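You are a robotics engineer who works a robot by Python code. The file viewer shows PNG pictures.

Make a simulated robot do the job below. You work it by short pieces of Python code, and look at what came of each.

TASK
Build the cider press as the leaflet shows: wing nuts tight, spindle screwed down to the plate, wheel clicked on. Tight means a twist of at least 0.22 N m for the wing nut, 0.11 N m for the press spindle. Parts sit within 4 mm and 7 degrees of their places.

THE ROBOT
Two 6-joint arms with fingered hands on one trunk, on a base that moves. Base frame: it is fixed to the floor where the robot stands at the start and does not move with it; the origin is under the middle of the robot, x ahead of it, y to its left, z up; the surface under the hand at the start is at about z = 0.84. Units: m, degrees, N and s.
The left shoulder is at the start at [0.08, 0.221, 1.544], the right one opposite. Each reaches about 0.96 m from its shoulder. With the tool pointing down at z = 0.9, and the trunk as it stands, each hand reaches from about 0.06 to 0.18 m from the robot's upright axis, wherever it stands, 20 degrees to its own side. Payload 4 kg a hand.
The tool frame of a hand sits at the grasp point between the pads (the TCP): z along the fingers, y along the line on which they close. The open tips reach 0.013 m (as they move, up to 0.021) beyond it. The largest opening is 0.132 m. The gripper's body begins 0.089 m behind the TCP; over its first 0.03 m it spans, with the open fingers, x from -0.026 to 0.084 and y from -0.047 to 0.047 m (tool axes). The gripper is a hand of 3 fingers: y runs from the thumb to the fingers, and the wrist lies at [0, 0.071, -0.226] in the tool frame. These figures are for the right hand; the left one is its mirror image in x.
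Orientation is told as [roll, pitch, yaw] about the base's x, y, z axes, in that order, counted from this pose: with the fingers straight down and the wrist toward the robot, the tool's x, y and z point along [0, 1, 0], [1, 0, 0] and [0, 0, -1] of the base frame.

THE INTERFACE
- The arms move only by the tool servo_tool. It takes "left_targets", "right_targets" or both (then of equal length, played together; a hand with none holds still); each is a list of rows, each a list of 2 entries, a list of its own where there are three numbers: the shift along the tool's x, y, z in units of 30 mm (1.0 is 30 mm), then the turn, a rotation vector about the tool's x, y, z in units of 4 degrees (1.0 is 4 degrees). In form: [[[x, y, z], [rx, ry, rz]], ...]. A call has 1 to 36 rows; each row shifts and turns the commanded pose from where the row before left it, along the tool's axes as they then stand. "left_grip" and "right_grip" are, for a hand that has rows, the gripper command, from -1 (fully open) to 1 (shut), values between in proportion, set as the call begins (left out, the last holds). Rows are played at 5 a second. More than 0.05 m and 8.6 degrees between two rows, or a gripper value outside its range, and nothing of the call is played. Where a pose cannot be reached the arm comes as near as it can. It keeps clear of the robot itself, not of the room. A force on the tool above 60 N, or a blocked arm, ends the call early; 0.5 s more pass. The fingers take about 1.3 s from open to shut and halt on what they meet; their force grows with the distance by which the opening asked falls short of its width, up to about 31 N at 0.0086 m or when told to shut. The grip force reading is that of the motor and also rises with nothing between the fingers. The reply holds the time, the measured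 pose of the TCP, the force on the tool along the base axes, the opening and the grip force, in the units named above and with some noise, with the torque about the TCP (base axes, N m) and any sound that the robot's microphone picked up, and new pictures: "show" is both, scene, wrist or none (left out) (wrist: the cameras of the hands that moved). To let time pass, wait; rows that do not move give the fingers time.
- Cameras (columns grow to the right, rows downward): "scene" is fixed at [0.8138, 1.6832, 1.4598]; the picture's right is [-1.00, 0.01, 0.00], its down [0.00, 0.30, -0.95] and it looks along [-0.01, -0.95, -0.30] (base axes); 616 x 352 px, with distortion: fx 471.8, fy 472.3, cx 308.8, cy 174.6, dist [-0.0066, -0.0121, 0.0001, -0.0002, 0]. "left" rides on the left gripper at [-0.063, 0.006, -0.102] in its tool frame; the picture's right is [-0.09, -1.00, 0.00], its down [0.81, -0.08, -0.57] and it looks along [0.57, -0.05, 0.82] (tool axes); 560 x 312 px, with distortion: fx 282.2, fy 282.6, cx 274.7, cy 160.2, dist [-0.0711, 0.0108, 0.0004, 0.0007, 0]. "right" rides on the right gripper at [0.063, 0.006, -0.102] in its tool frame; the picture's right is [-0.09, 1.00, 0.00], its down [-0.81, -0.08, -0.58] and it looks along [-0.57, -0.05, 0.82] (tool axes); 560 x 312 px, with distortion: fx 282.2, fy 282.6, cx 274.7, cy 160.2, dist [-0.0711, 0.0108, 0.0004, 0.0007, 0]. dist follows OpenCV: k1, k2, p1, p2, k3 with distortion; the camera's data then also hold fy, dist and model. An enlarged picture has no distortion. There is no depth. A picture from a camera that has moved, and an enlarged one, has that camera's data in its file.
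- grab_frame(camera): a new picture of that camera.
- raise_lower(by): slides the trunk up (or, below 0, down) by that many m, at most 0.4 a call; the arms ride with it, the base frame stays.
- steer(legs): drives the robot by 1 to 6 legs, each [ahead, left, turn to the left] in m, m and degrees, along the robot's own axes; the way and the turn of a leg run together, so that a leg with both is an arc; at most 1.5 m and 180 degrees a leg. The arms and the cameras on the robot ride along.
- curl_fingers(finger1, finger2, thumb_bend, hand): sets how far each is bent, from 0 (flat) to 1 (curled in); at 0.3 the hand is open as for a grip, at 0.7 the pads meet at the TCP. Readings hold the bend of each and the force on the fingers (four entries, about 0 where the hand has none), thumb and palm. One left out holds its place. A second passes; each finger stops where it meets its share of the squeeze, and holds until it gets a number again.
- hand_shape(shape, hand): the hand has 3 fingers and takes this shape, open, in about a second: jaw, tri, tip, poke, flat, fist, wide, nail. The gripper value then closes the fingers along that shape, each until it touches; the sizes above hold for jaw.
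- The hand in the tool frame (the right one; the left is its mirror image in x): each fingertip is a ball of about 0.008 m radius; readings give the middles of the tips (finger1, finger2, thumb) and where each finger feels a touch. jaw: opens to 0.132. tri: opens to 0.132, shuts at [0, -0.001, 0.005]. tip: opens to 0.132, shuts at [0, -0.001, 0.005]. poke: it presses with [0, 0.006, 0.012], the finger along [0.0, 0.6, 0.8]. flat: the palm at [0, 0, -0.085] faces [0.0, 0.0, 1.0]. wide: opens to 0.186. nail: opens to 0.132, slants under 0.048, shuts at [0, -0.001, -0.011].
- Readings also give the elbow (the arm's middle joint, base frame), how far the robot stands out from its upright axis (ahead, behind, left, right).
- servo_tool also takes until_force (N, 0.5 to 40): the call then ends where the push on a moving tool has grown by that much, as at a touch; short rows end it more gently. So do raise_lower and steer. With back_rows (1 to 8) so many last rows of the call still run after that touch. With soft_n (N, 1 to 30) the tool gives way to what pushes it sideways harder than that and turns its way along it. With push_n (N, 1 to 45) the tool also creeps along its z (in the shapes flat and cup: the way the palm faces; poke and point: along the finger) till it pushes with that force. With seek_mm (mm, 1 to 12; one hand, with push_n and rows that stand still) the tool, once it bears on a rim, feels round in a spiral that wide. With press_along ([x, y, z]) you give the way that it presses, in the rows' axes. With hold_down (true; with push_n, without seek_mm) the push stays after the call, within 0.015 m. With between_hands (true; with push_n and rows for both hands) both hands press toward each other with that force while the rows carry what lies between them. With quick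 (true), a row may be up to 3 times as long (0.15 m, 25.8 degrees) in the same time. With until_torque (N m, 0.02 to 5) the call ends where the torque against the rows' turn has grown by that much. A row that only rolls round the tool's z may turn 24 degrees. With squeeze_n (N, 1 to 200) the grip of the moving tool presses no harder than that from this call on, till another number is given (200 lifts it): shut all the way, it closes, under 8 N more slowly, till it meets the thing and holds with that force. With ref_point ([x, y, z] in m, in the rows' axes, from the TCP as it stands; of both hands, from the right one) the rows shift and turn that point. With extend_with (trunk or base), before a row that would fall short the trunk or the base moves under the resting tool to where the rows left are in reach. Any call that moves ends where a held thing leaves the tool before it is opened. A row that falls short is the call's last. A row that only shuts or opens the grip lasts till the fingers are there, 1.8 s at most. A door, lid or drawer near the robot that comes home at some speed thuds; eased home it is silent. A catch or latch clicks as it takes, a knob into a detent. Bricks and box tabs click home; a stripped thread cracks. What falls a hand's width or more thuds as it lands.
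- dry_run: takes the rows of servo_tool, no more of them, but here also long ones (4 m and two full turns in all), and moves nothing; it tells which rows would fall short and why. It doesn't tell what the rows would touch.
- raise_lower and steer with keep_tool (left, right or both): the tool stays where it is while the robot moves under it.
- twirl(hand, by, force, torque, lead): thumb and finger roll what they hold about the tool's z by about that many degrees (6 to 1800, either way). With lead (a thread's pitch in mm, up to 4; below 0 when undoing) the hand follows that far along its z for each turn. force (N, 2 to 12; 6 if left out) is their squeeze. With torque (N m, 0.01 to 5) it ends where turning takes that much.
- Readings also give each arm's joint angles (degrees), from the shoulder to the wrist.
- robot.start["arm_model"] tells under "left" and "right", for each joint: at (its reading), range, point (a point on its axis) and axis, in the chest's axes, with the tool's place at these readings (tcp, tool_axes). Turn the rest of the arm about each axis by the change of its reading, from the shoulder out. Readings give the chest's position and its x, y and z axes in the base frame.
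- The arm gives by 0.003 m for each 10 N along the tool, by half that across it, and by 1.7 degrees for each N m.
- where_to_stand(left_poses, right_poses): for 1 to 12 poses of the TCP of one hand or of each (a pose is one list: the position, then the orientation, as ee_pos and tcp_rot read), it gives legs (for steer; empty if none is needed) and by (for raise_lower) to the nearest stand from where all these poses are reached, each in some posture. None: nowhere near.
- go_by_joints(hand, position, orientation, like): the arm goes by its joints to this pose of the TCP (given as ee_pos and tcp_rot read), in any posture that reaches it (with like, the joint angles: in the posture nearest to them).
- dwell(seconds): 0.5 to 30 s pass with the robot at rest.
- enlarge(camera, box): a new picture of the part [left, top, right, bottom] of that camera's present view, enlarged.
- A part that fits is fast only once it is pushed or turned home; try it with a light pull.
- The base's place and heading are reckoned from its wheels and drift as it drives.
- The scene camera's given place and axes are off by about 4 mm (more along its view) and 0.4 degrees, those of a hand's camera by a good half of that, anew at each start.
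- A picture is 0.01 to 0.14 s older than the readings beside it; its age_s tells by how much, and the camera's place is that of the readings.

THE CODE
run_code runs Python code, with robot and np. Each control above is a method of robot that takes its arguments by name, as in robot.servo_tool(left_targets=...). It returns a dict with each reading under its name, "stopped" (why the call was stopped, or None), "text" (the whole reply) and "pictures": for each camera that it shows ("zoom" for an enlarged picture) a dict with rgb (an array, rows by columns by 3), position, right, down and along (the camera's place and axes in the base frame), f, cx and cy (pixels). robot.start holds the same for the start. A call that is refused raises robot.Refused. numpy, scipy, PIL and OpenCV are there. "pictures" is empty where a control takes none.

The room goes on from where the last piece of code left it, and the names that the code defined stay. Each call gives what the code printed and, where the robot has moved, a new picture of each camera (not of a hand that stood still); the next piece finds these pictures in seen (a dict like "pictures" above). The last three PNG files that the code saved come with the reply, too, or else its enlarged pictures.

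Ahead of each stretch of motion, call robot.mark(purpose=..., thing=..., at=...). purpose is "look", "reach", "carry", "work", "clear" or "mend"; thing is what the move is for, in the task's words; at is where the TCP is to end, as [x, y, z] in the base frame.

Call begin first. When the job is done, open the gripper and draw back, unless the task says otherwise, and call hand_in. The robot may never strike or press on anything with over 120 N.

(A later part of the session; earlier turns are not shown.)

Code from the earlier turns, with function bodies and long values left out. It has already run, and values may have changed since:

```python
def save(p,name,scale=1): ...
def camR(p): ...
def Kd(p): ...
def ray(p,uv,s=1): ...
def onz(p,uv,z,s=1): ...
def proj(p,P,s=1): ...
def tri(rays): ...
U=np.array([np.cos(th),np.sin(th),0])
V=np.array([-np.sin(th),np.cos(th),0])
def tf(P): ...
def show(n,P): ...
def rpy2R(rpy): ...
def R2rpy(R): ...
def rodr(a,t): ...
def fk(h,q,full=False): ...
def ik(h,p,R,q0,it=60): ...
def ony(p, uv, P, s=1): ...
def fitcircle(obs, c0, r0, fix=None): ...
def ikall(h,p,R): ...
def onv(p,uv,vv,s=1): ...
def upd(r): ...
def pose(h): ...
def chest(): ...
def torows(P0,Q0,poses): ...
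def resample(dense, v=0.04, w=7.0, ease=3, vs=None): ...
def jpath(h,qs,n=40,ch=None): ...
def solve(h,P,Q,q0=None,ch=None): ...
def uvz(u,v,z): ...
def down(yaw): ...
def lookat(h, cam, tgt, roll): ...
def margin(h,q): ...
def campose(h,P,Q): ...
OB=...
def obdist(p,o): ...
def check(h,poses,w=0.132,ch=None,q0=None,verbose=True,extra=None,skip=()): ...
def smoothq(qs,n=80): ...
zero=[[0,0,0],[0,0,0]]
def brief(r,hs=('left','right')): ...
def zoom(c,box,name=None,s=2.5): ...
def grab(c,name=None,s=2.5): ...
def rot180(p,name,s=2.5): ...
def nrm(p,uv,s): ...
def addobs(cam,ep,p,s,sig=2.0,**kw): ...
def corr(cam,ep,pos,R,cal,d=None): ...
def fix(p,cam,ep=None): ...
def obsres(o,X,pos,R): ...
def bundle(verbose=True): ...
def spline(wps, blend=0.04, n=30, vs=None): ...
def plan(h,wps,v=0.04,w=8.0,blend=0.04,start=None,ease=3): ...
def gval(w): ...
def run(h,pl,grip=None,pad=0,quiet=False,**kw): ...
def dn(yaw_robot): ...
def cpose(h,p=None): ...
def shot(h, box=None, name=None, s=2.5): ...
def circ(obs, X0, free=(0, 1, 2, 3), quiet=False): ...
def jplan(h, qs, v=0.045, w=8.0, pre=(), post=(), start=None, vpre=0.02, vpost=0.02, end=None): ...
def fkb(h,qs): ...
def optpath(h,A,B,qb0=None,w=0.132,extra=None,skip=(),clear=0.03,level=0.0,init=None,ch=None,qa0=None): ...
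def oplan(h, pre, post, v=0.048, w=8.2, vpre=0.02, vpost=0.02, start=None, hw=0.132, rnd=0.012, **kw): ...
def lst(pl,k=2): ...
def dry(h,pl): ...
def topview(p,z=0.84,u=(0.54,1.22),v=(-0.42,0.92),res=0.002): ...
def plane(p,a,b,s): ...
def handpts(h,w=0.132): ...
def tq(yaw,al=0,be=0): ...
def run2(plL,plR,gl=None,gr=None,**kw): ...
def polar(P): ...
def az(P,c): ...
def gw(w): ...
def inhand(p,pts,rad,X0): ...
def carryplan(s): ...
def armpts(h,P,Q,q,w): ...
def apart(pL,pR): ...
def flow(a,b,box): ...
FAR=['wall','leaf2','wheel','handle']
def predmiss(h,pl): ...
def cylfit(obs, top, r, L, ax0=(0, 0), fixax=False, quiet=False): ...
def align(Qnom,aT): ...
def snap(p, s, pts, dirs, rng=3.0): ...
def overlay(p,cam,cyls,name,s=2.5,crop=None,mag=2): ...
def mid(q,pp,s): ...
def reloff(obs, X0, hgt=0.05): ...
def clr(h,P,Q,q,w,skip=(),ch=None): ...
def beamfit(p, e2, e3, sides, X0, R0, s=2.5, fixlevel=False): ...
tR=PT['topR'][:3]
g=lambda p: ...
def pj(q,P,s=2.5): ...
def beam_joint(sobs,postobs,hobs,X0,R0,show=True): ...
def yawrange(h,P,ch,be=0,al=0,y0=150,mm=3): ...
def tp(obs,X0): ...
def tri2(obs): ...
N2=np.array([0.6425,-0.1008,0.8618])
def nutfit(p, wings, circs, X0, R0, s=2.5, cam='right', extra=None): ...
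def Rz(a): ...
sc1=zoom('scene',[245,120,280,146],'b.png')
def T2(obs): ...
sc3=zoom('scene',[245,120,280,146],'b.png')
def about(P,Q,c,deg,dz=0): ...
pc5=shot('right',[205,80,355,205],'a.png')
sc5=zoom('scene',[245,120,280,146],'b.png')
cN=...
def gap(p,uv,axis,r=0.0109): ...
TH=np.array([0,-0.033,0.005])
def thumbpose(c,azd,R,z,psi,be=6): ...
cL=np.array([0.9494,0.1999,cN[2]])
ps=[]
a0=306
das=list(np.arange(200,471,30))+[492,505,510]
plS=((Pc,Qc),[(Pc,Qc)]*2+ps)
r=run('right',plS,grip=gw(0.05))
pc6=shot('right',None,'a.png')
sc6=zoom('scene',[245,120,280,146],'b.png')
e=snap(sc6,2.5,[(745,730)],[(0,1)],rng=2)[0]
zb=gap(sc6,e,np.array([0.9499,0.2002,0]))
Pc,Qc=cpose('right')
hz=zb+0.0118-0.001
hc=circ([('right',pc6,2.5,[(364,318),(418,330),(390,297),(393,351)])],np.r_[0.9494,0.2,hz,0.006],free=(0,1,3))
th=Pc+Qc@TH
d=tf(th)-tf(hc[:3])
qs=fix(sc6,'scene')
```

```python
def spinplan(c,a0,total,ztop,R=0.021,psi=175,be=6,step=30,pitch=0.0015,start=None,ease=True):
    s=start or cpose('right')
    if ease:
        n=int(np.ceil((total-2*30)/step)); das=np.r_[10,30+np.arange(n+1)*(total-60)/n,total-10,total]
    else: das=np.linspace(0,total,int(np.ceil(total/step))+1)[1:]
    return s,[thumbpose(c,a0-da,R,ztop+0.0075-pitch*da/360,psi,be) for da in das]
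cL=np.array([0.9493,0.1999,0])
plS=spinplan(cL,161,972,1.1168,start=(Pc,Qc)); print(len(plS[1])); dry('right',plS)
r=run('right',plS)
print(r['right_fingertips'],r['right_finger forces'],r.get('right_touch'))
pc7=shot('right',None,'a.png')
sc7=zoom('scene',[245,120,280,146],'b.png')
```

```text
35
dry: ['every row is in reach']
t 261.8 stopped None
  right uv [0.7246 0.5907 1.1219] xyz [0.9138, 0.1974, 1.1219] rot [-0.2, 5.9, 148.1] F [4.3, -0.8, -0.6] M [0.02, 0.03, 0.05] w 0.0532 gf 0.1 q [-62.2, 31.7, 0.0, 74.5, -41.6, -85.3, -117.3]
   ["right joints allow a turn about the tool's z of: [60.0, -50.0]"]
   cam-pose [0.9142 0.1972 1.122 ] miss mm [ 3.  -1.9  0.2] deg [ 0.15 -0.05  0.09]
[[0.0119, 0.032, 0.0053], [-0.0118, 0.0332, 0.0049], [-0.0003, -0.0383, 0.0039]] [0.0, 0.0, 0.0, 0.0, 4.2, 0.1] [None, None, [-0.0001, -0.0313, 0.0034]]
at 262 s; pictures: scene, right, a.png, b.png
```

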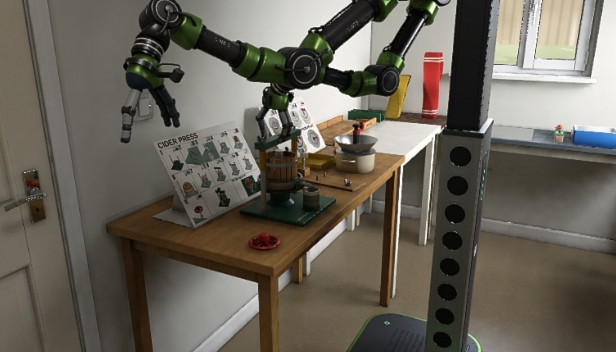

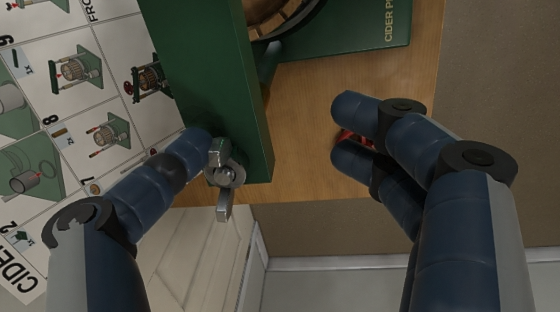

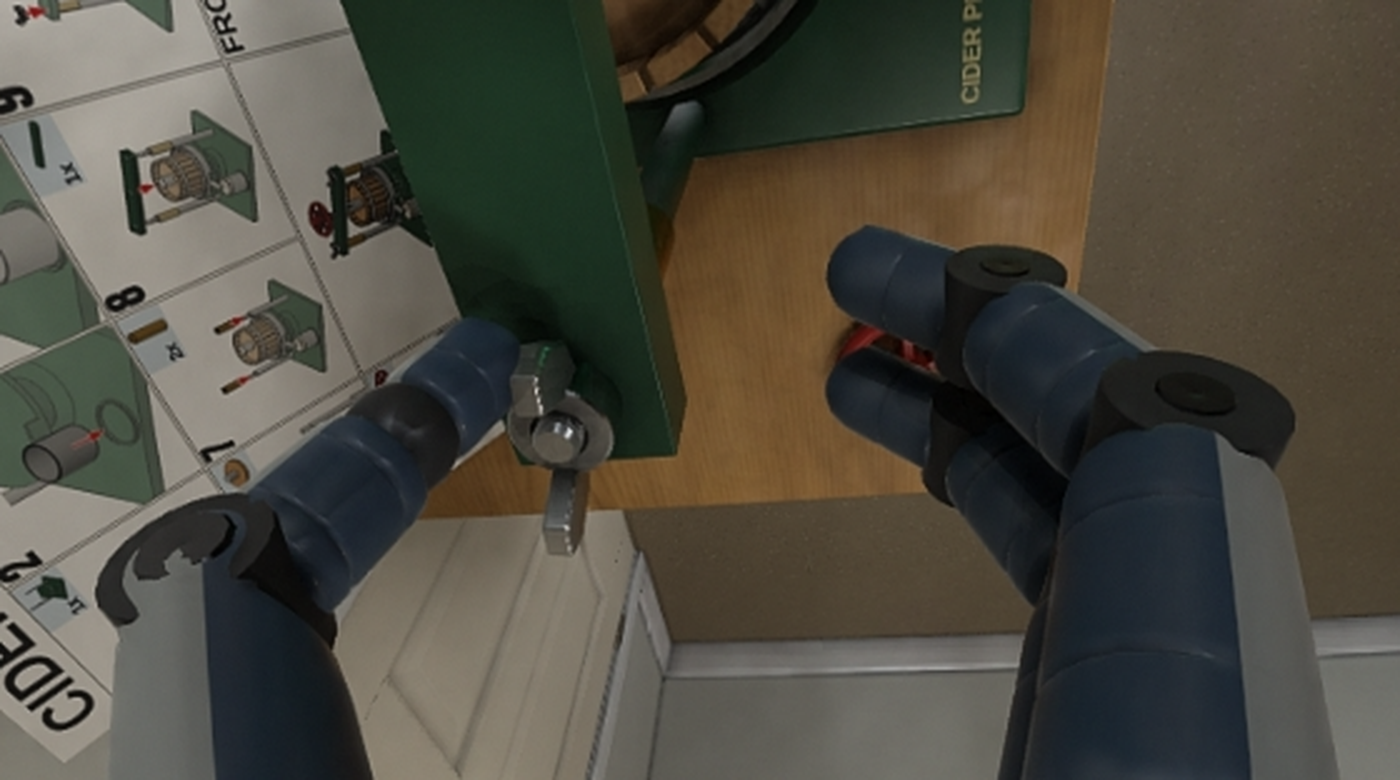

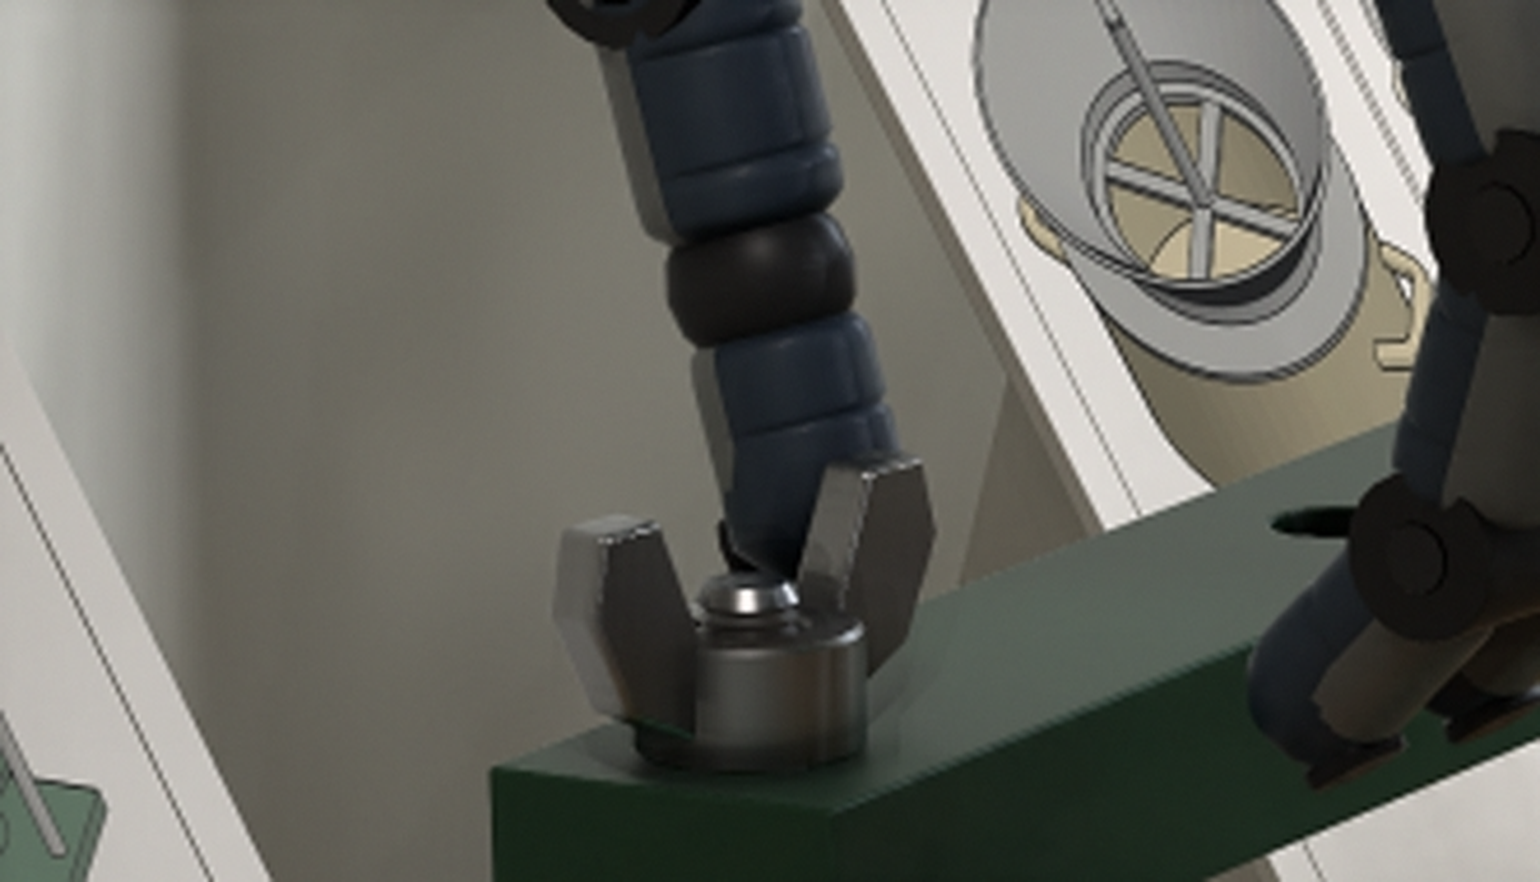

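```python
def wingstate(p,uvs,axis,ztop):
    q=fix(p,'right'); a=onz(q,uvs[0],ztop+0.0129,2.5); b=onz(q,uvs[1],ztop+0.0129,2.5); d=tf(a)-tf(b)
    return (a+b)/2,np.degrees(np.arctan2(d[1],d[0]))%360,np.linalg.norm(d)
def twist(r,axis):
    P,Q=cpose('right'); F=np.array(r.get('right_mean force') or r['right_contact_force']); t=r.get('right_touch')
    if t is None or t[2] is None: print('no touch',F); return
    c=P+Q@np.array(t[2]); d=c-axis; T=np.cross(d,F)[2]; T2=np.cross(P-axis,F)[2]+r['right_moment'][2]
    print('F',F,'|F| %.1f'%np.linalg.norm(F[:2]),'az %.0f'%(np.degrees(np.arctan2(F@V,F@U))%360),'touch r %.4f az %.0f dz %.4f'%(np.hypot(*d[:2]),np.degrees(np.arctan2(d@V,d@U))%360,d[2]),'twist %.3f (by wrist moment %.3f)'%(T,T2),'thumb',r['right_fingertips'][2],r['right_finger forces'][4])
    return T
zt=1.1015+0.0118-0.001
m,wa,L=wingstate(pc7,[(527,395),(560,540)],cL,zt); print(m,wa,L)
aL=np.r_[m[:2],zt]
r2=dict(r); r2.pop('right_mean force',None); twist(r2,aL)
```

```text
[0.9493 0.2002 1.1252] 262.76251586782723 0.03625076653071834
F [ 4.3 -0.8 -0.6] |F| 4.4 az 16 touch r 0.0214 az 275 dz 0.0096 twist 0.092 (by wrist moment 0.092) thumb [-0.0003, -0.0383, 0.0039] 4.2
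at 262 s; pictures: none, as the robot has not moved
```

```python
def dirv(a): return U*np.cos(np.radians(a))+V*np.sin(np.radians(a))
def pushplan(axis,wa,rot,push,inw=0,dz=0,n=8):
    Pc,Qc=cpose('right'); ps=[]
    for f in np.linspace(0,1,n+1)[1:]:
        g=min(1,f*2.5)
        ps.append(about(Pc+dirv(wa-90)*push*f-dirv(wa)*inw*g+[0,0,dz*g],Qc,axis,-rot*f))
    return (Pc,Qc),ps
plP=pushplan(aL,wa,12,0.009,0.002,-0.0012)
robot.mark(purpose='work',thing='first wing nut',at=[float(x) for x in plP[1][-1][0]])
r=run('right',plP,pad=3,until_force=14,squeeze_n=31)
twist(r,aL)
pc8=shot('right',None,'a.png')
sc8=zoom('scene',[245,120,280,146],'b.png')
```

```text
t 264.9 stopped None
  right uv [0.7189 0.6    1.1206] xyz [0.9129, 0.2082, 1.1206] rot [-0.1, 6.0, 135.8] F [7.7, -11.6, 2.8] M [-0.04, -0.04, -0.1] w 0.0524 gf 0.0 q [-64.0, 36.1, 0.0, 66.9, -45.5, -92.5, -105.3]
   ["right joints allow a turn about the tool's z of: [50.0, -60.0]"]
   cam-pose [0.912  0.2083 1.1215] miss mm [ 2.4 -3.9  0.7] deg [-0.09  0.01 -0.24]
F [  8.38 -11.53   2.5 ] |F| 14.3 az 333 touch r 0.0185 az 250 dz 0.0087 twist 0.261 (by wrist moment 0.262) thumb [-0.0003, -0.0367, 0.0043] 14.5
at 265 s; pictures: scene, right, a.png, b.png
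```

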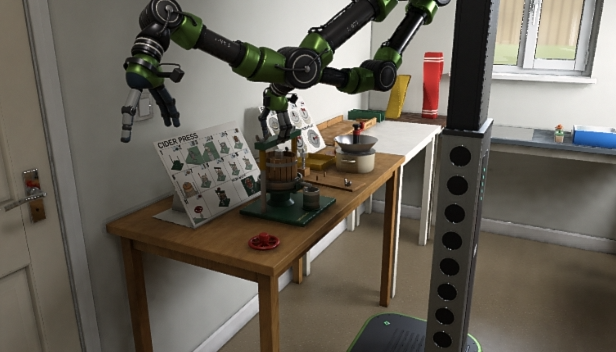

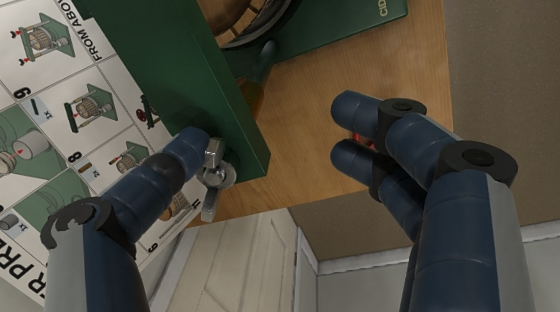

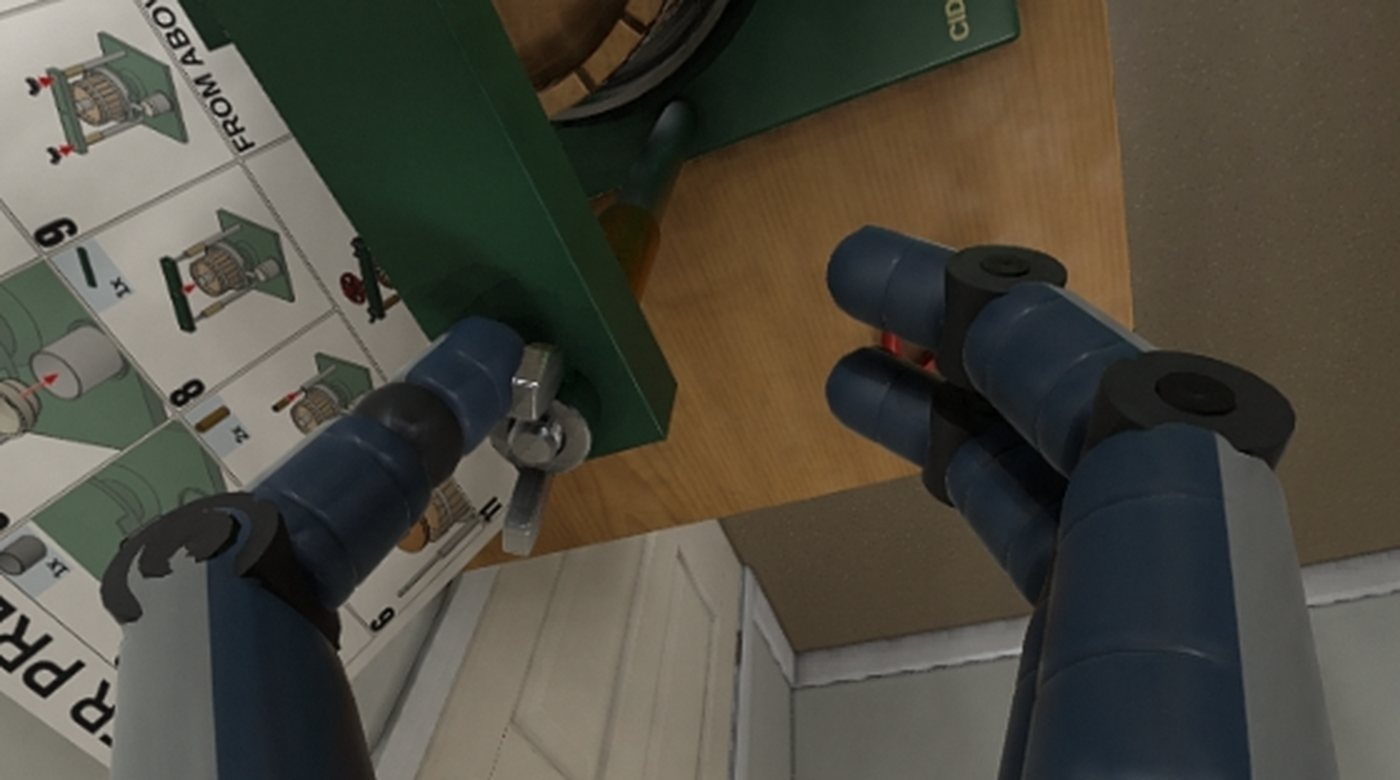

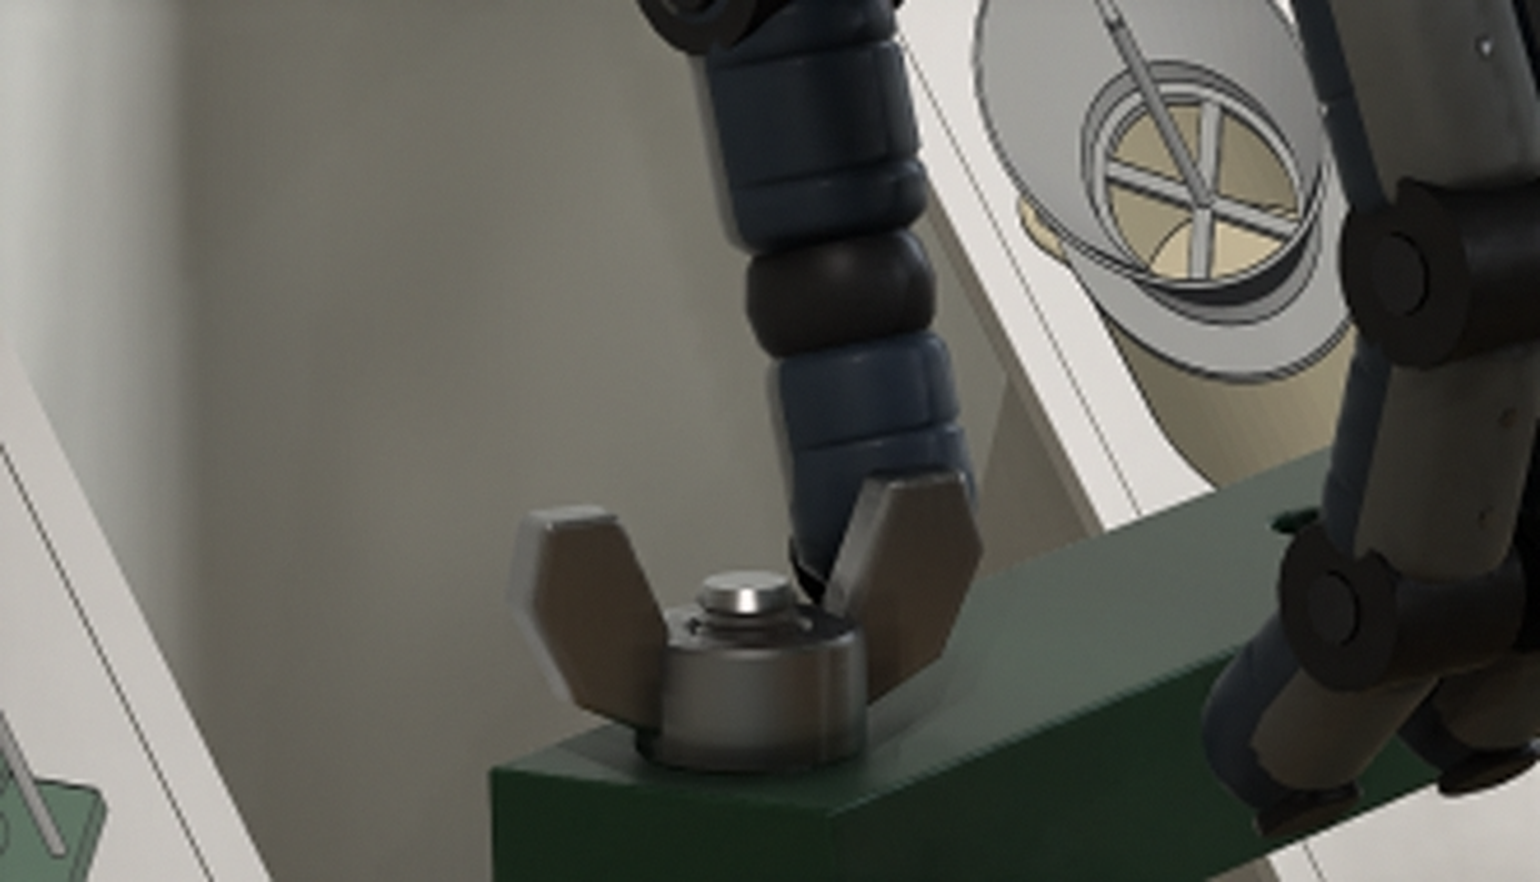

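```python
m,wa,L=wingstate(pc8,[(526,399),(517,540)],cL,zt); print(m,wa,L)
plP=pushplan(aL,wa,9,0.002,0,0,n=4)
r=run('right',plP,pad=3,until_force=8)
T=twist(r,aL)
pc9=shot('right',None,'a.png')
```

```text
[0.9503 0.2007 1.1252] 236.52963263284425 0.036872107226440805
t 266.7 stopped None
  right uv [0.7177 0.6036 1.1218] xyz [0.9135, 0.212, 1.1218] rot [-0.1, 6.3, 126.7] F [10.3, -16.9, 1.2] M [-0.03, -0.04, -0.07] w 0.0513 gf 0.1 q [-64.6, 40.0, 0.0, 60.1, -47.0, -97.3, -96.6]
   ["right joints allow a turn about the tool's z of: [60.0, -70.0]"]
   cam-pose [0.9128 0.213  1.1211] miss mm [-0.2 -3.  -0.3] deg [-0.27 -0.15 -0.11]
F [ 10.12 -16.44   1.58] |F| 19.3 az 329 touch r 0.0202 az 238 dz 0.0078 twist 0.390 (by wrist moment 0.400) thumb [0.0006, -0.0362, 0.004] 19.4
at 267 s; pictures: scene, right, a.png
```

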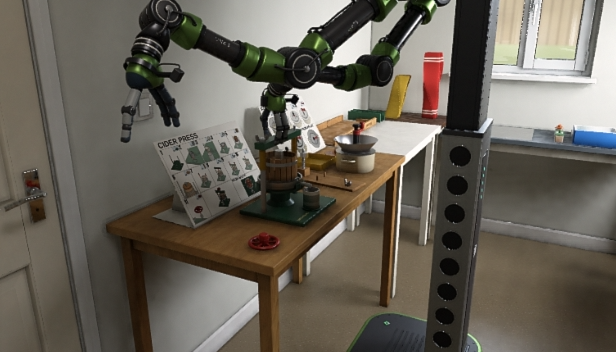

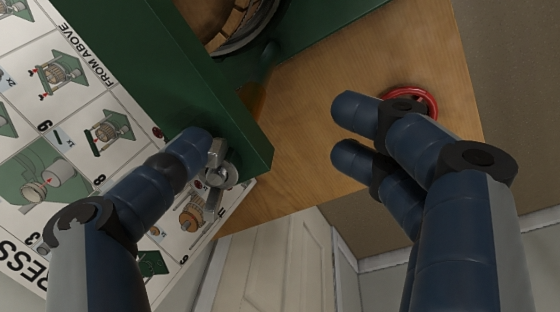

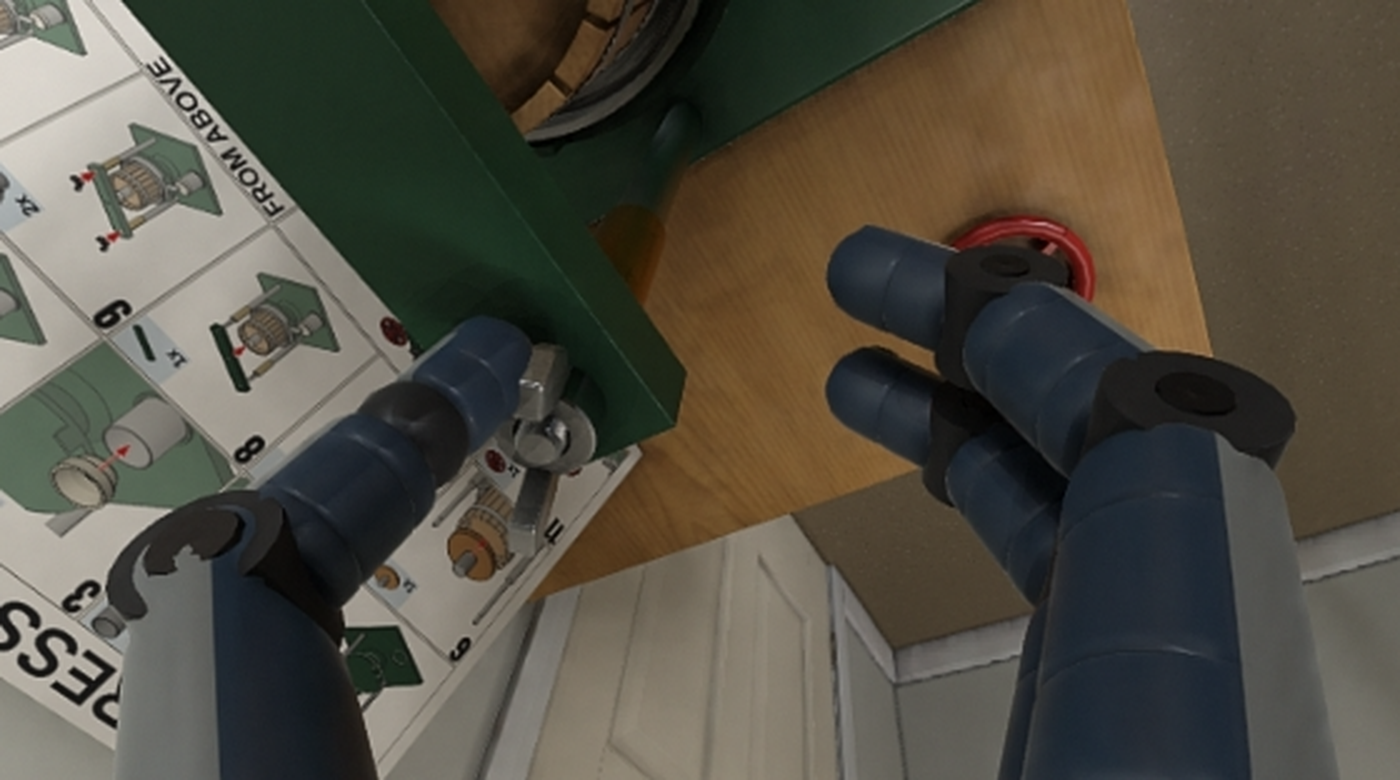

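```python
print([l for l in r['text'].split('\n') if 'sound' in l.lower() or 'heard' in l.lower()])
OB.pop('nut1',None)
OB['nutL']=('cyl',0.7555,0.6092,0.025,1.127)
Pc,Qc=cpose('right')
ch=chest()
for z in(0.8645,0.875,0.885,0.895): print(z,yawrange('right',np.r_[N2[:2],z],ch,be=-1.2,y0=100)[1])
QH=tq(72,0,-1.2)
g2=N2-QH@np.array([0,0.001,0.005]); g2[2]=0.8645
pre=[(Pc+dirv(319)*0.011+[0,0,0.002],Qc),(Pc+dirv(319)*0.011+[0,0,0.03],Qc)]
pl=oplan('right',pre,[(g2+[0,0,0.06],tq(84,0,-1.2)),(g2+[0,0,0.026],QH)],hw=0.05,skip=FAR+['nut2'],vpre=0.014,vpost=0.018,start=(Pc,Qc),clear=0.03,init=uvz(-0.08,0,0.06))
check('right',pl[1][4:],w=0.05,skip=['nut2']); lst(pl,1); dry('right',(pl[0],pl[1]+[(g2,tq(57,0,-1.2))]))
```

```text
[]
0.8645 (np.int64(60), [-30.0, -4.0, 0.0, 82.0, -20.0, -111.0, -32.0])
0.875 (np.int64(65), [-31.0, -5.0, 0.0, 85.0, -22.0, -111.0, -36.0])
0.885 (np.int64(70), [-32.0, -6.0, 0.0, 87.0, -25.0, -111.0, -41.0])
0.895 (np.int64(75), [-32.0, -7.0, 0.0, 90.0, -27.0, -111.0, -46.0])
right 15 rows; ik err 0.0002 margin 4 jump 12 q [ -32.   -7.    0.   89.  -26. -111.  -43.] [('nutL', (0.025, 0)), ('board', (0.026, 14)), ('beamP', (0.03, 2)), ('table', (0.036, 14)), ('postR', (0.039, 4))]
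    [0.72  0.601 1.122] [ -0.   6. 154.]
    [0.724 0.597 1.128] [ -0.   6. 154.]
    [0.725 0.597 1.142] [ -0.   6. 154.]
    [0.722 0.593 1.151] [ -0.   6. 153.]
    [0.71  0.576 1.148] [ -1.   6. 151.]
    [0.691 0.547 1.14 ] [ -2.   6. 147.]
    [0.674 0.509 1.122] [ -4.   5. 141.]
    [0.666 0.472 1.097] [ -5.   4. 136.]
    [0.663 0.435 1.07 ] [ -6.   2. 130.]
    [0.659 0.398 1.044] [ -6.   1. 124.]
    [0.654 0.36  1.018] [ -6.  -0. 118.]
    [0.646 0.322 0.994] [ -5.  -1. 110.]
    [0.638 0.284 0.971] [ -4.  -2. 103.]
    [0.63  0.248 0.95 ] [-2. -2. 95.]
    [0.623 0.219 0.934] [-1. -2. 88.]
    [0.618 0.201 0.925] [-0. -1. 84.]
    [0.618 0.201 0.908] [ 0. -1. 78.]
    [0.618 0.201 0.896] [ 0. -1. 74.]
    [0.618 0.201 0.891] [ 0. -1. 72.]
    [0.618 0.201 0.891] [ 0. -1. 72.]
dry: ['every row is in reach']
at 267 s; pictures: scene
```

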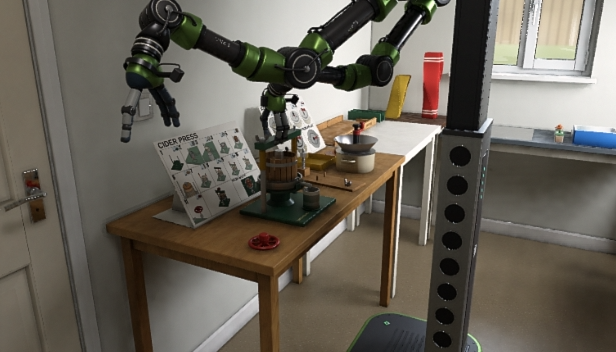

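```python
s,ps=pl
robot.mark(purpose='clear',thing='first wing nut',at=[float(x) for x in ps[3][0]])
r=run('right',(s,ps[:4]),quiet=True); print(r['stopped'],r['right_contact_force'])
robot.mark(purpose='reach',thing='second wing nut',at=[float(x) for x in g2])
r=run('right',(ps[3],ps[4:]),grip=gw(0.034),squeeze_n=9)
print(r['right_fingertips'])
pa2=shot('right',[215,60,345,180],'a.png')
sq=zoom('scene',[245,115,315,155],'b.png')
```

```text
None [0.3, -0.2, -0.5]
t 272.0 stopped None
  right uv [0.6135 0.2056 0.8892] xyz [0.64, -0.0953, 0.8892] rot [0.4, -1.3, 45.6] F [0.1, 0.1, 0.1] M [0.01, -0.06, 0.0] w 0.0331 gf 0.2 q [-32.9, -7.4, 0.0, 89.1, -24.9, -111.4, -42.7]
   ["right joints allow a turn about the tool's z of: [10.0, -120.0]"]
   cam-pose [ 0.6397 -0.0947  0.889 ] miss mm [-2.   6.9 -1.5] deg [0.4  0.17 0.56]
[[0.0115, 0.0247, 0.0061], [-0.0115, 0.0248, 0.0057], [-0.0002, -0.0256, 0.0036]]
at 272 s; pictures: scene, right, a.png, b.png
```

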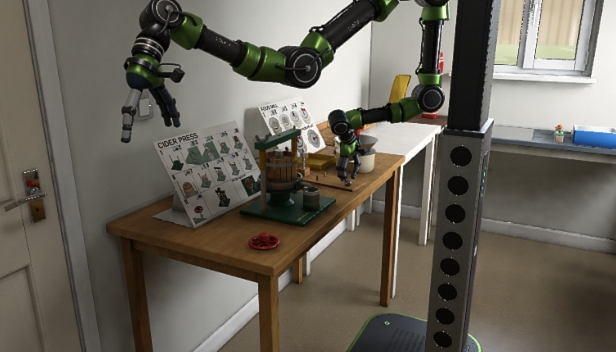

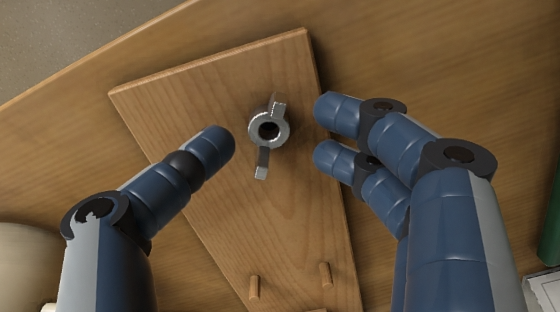

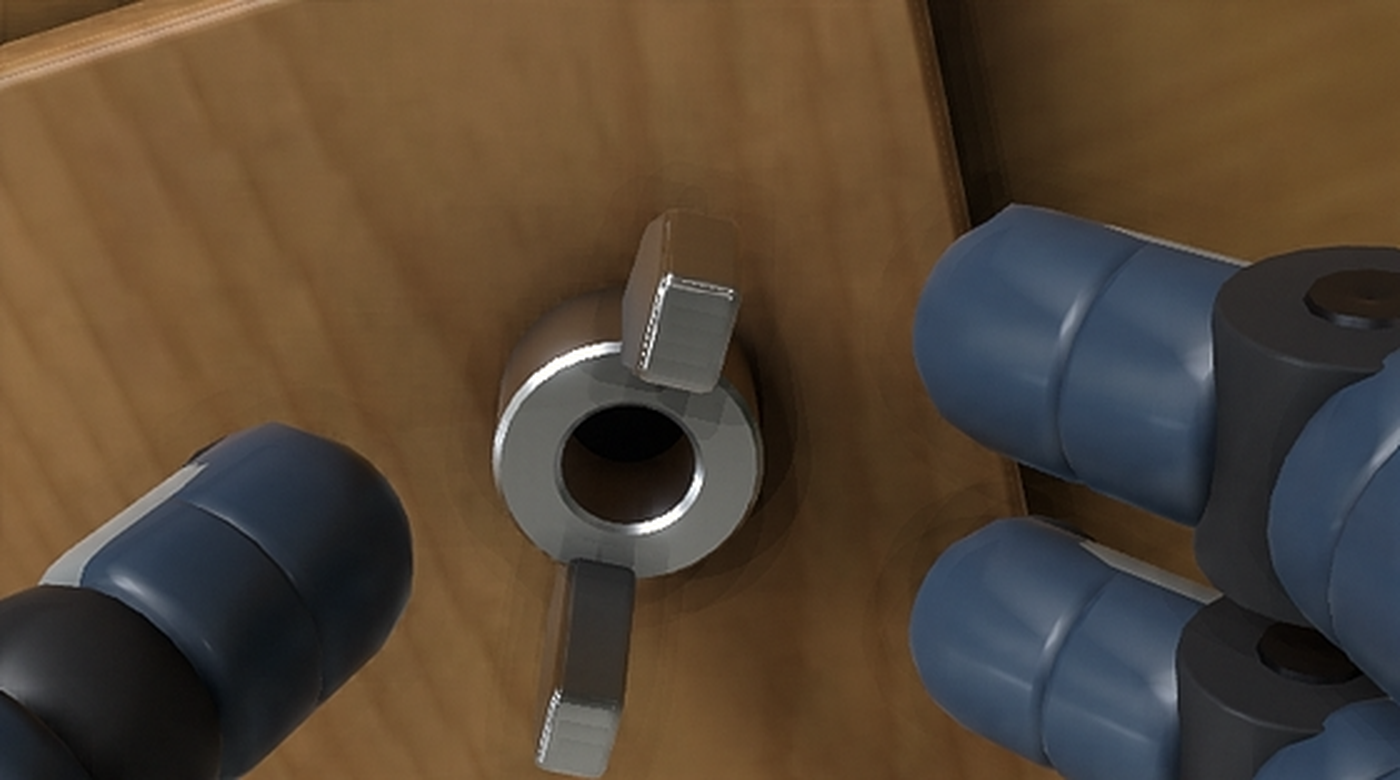

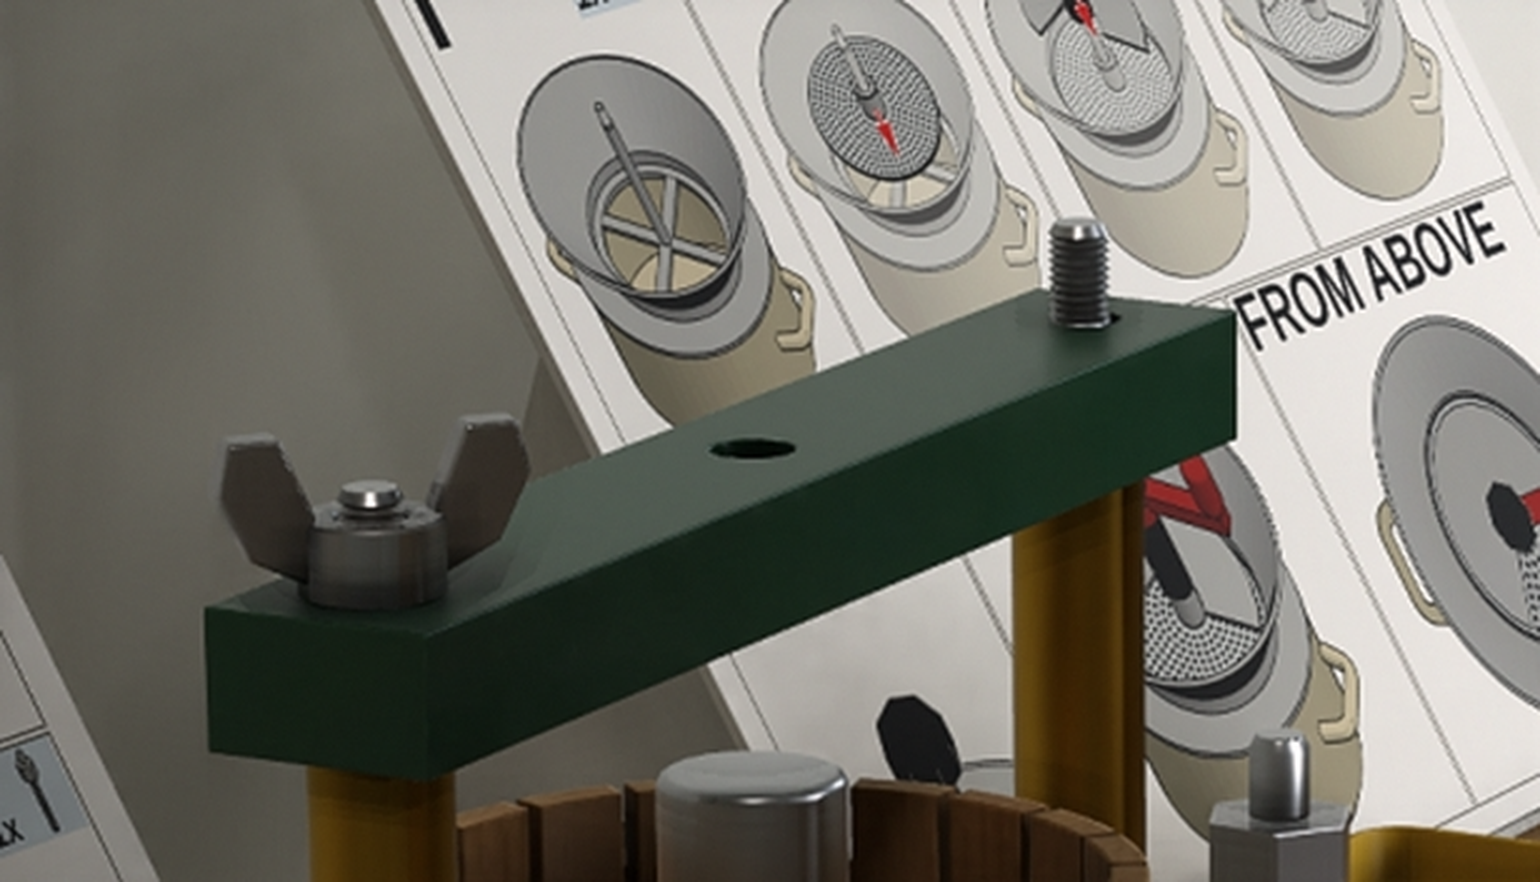

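```python
cN,RN=nutfit(pa2,[(-1,(688,335)),(1,(576,737))],[(0.0061,0,[(554,465),(704,468),(630,401),(628,535)]),(0.0109,0,[(492,465),(763,468),(640,577),(600,343)])],N2,Rz(-36))
q=fix(pa2,'right'); wa_=onz(q,(688,335),0.8747,2.5); wb_=onz(q,(576,737),0.8747,2.5); print((wa_+wb_)/2)
Xn=circ([('right',pa2,2.5,[(554,465),(704,468),(630,401),(628,535)])],np.r_[N2,0.006],free=(0,1,3))
Pc,Qc=cpose('right')
g2=Xn[:3]-tq(59,0,-1.2)@np.array([0.0005,0.001,0.005]); g2[2]=0.8640
fs=((0.12,0.45),(0.3,0.85),(0.48,1),(0.64,1),(0.78,1),(0.88,1),(0.95,1))
ps=[(Pc+(g2-Pc)*np.array([f2,f2,f]),tq(72.5-13.5*f,0,-1.2)) for f,f2 in fs]+[(g2+[0,0,-z],tq(59,0,-1.2)) for z in(0,0.001,0.002)]
check('right',ps,w=0.034,skip=['nut2']); 
if dry('right',((Pc,Qc),ps)):
    robot.mark(purpose='reach',thing='second wing nut',at=[float(x) for x in g2])
    r=run('right',((Pc,Qc),ps),until_force=3)
    pb=shot('right',[205,80,355,205],'a.png')
```

```text
nut at [ 0.6433 -0.1015  0.8619] axis lean deg (u,v) [ 0.  -0.4] wing az -36.8 rms 0.8
[ 0.6433 -0.1016  0.8747]
fit [ 0.6436 -0.1017  0.8618  0.0061] uv [0.6196 0.2015] rms px 0.5
right 10 rows; ik err 0.0002 margin 4 jump 2 q [ -29.   -4.    0.   80.  -19. -110.  -31.] [('board', (-0.003, 9)), ('table', (0.007, 9)), ('beamP', (0.083, 5)), ('dowB', (0.097, 7)), ('slvR', (0.099, 9))]
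dry: ['every row is in reach']
t 274.5 stopped stopped in row 10 (right hand): the force on the tool changed by as much as was asked; the commanded pose now lies on the row's line, as far along as the tool got
  right uv [0.6191 0.201  0.8649] xyz [0.6429, -0.102, 0.8649] rot [-0.3, -1.0, 31.9] F [0.7, 0.4, 1.6] M [-0.05, 0.07, 0.02] w 0.0338 gf 0.0 q [-29.9, -4.4, 0.0, 81.8, -19.3, -111.3, -30.5]
   ["right joints allow a turn about the tool's z of: [20.0, -140.0]", "stopped in row 10 (right hand): the force on the tool changed by as much as was asked; the commanded pose now lies on the row's line, as far along as the tool got"]
   cam-pose [ 0.6432 -0.1011  0.8655] miss mm [0.3 1.6 3.5] deg [-0.33  0.03 -0.11]
at 274 s; pictures: scene, right, a.png
```

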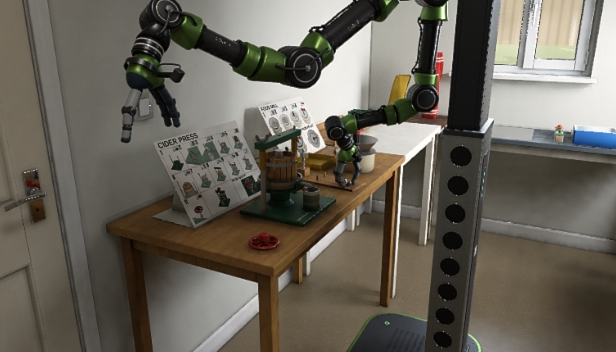

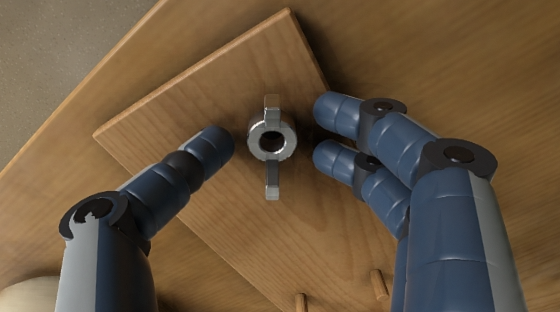

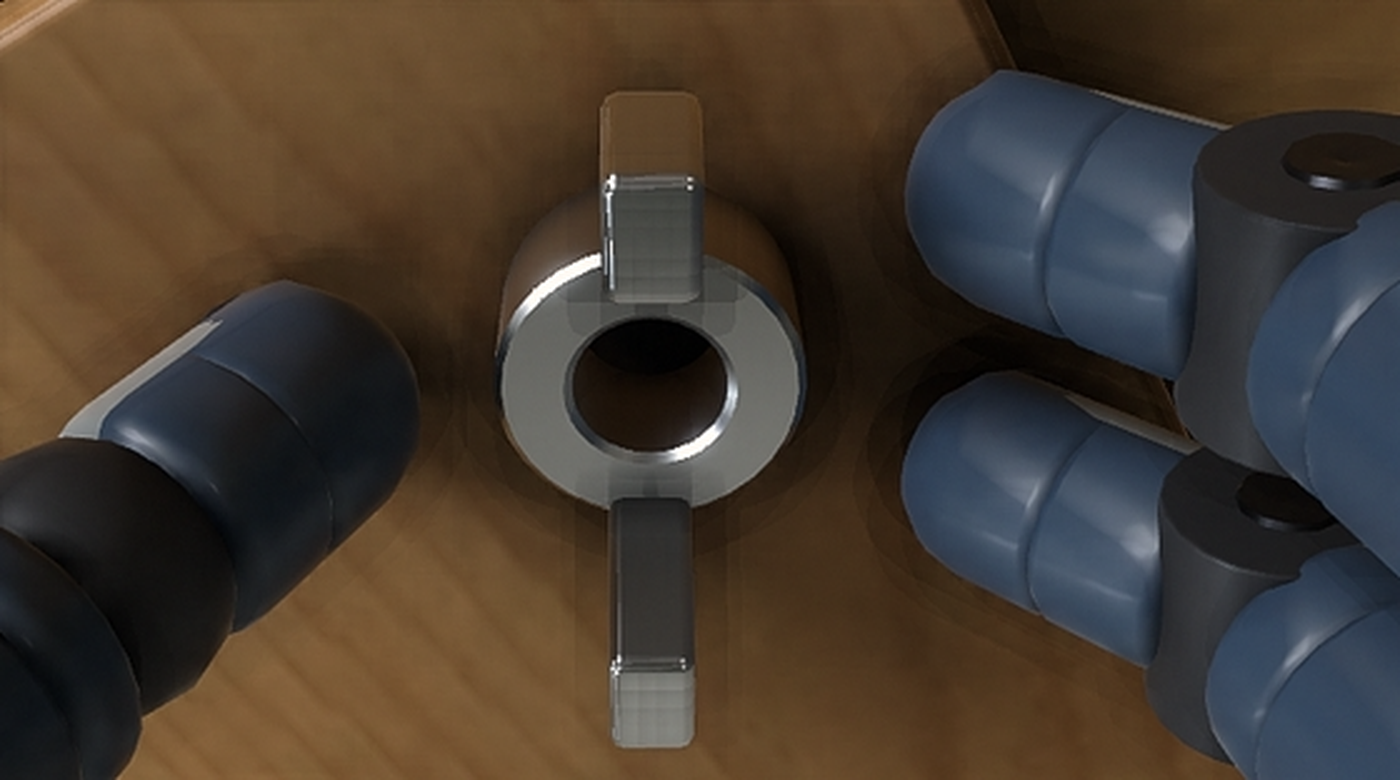

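```python
r=upd(robot.servo_tool(right_targets=[[[0,0,0.0005/0.03],[0,0,0]]]+[zero]*6,right_grip=1,squeeze_n=9)); brief(r,('right',))
print(r['right_fingertips'],r['right_finger forces'],r.get('right_touch'))
pb=shot('right',[205,80,355,205],'a.png')
if r['right_finger_force']>6 and 0.011<r['right_width']<0.018:
    Pc,Qc=cpose('right')
    robot.mark(purpose='carry',thing='second wing nut',at=[float(x) for x in tR+[0,0,0.003]])
    r=run('right',((Pc,Qc),[about(Pc,Qc,Pc,a,z) for a,z in((1,0.002),(4,0.007),(8,0.014))]))
    print(r['right_fingertips'],r['right_finger forces'],r.get('right_touch'))
    pb2=shot('right',[205,80,355,205],'b.png')
```

```text
t 276.6 stopped None
  right uv [0.619  0.2012 0.8646] xyz [0.6429, -0.1018, 0.8646] rot [-0.3, -1.1, 31.9] F [-0.4, -0.3, 0.2] M [0.04, 0.02, 0.01] w 0.0133 gf 8.7 q [-29.9, -4.5, 0.0, 81.8, -19.2, -111.2, -30.5]
   ["right joints allow a turn about the tool's z of: [20.0, -140.0]"]
[[0.0121, 0.0127, 0.0051], [-0.0111, 0.0118, 0.0044], [0.0008, -0.016, 0.0032]] [4.3, 4.6, 0.1, 0.0, 7.8, 0.1] [[0.0081, 0.0091, 0.0058], [-0.008, 0.0084, 0.0052], [0.0005, -0.01, 0.0041]]
t 277.9 stopped None
  right uv [0.6181 0.2021 0.8777] xyz [0.6425, -0.1006, 0.8777] rot [-0.2, -0.9, 39.8] F [-1.1, 1.1, -0.5] M [-0.03, 0.04, -0.02] w 0.0133 gf 9.0 q [-31.2, -5.8, 0.0, 85.7, -23.2, -111.3, -37.9]
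   ["right joints allow a turn about the tool's z of: [10.0, -130.0]"]
   cam-pose [ 0.6428 -0.1009  0.8783] miss mm [-0.4  0.  -0.9] deg [-0.09  0.25 -0.09]
[[0.0123, 0.013, 0.0053], [-0.0111, 0.0118, 0.0044], [0.0008, -0.016, 0.0032]] [3.9, 4.6, 0.0, 0.0, 7.8, 0.0] [[0.0089, 0.0094, 0.0046], [-0.0075, 0.0082, 0.0051], [0.002, -0.0098, 0.0044]]
at 278 s; pictures: scene, right, a.png, b.png
```

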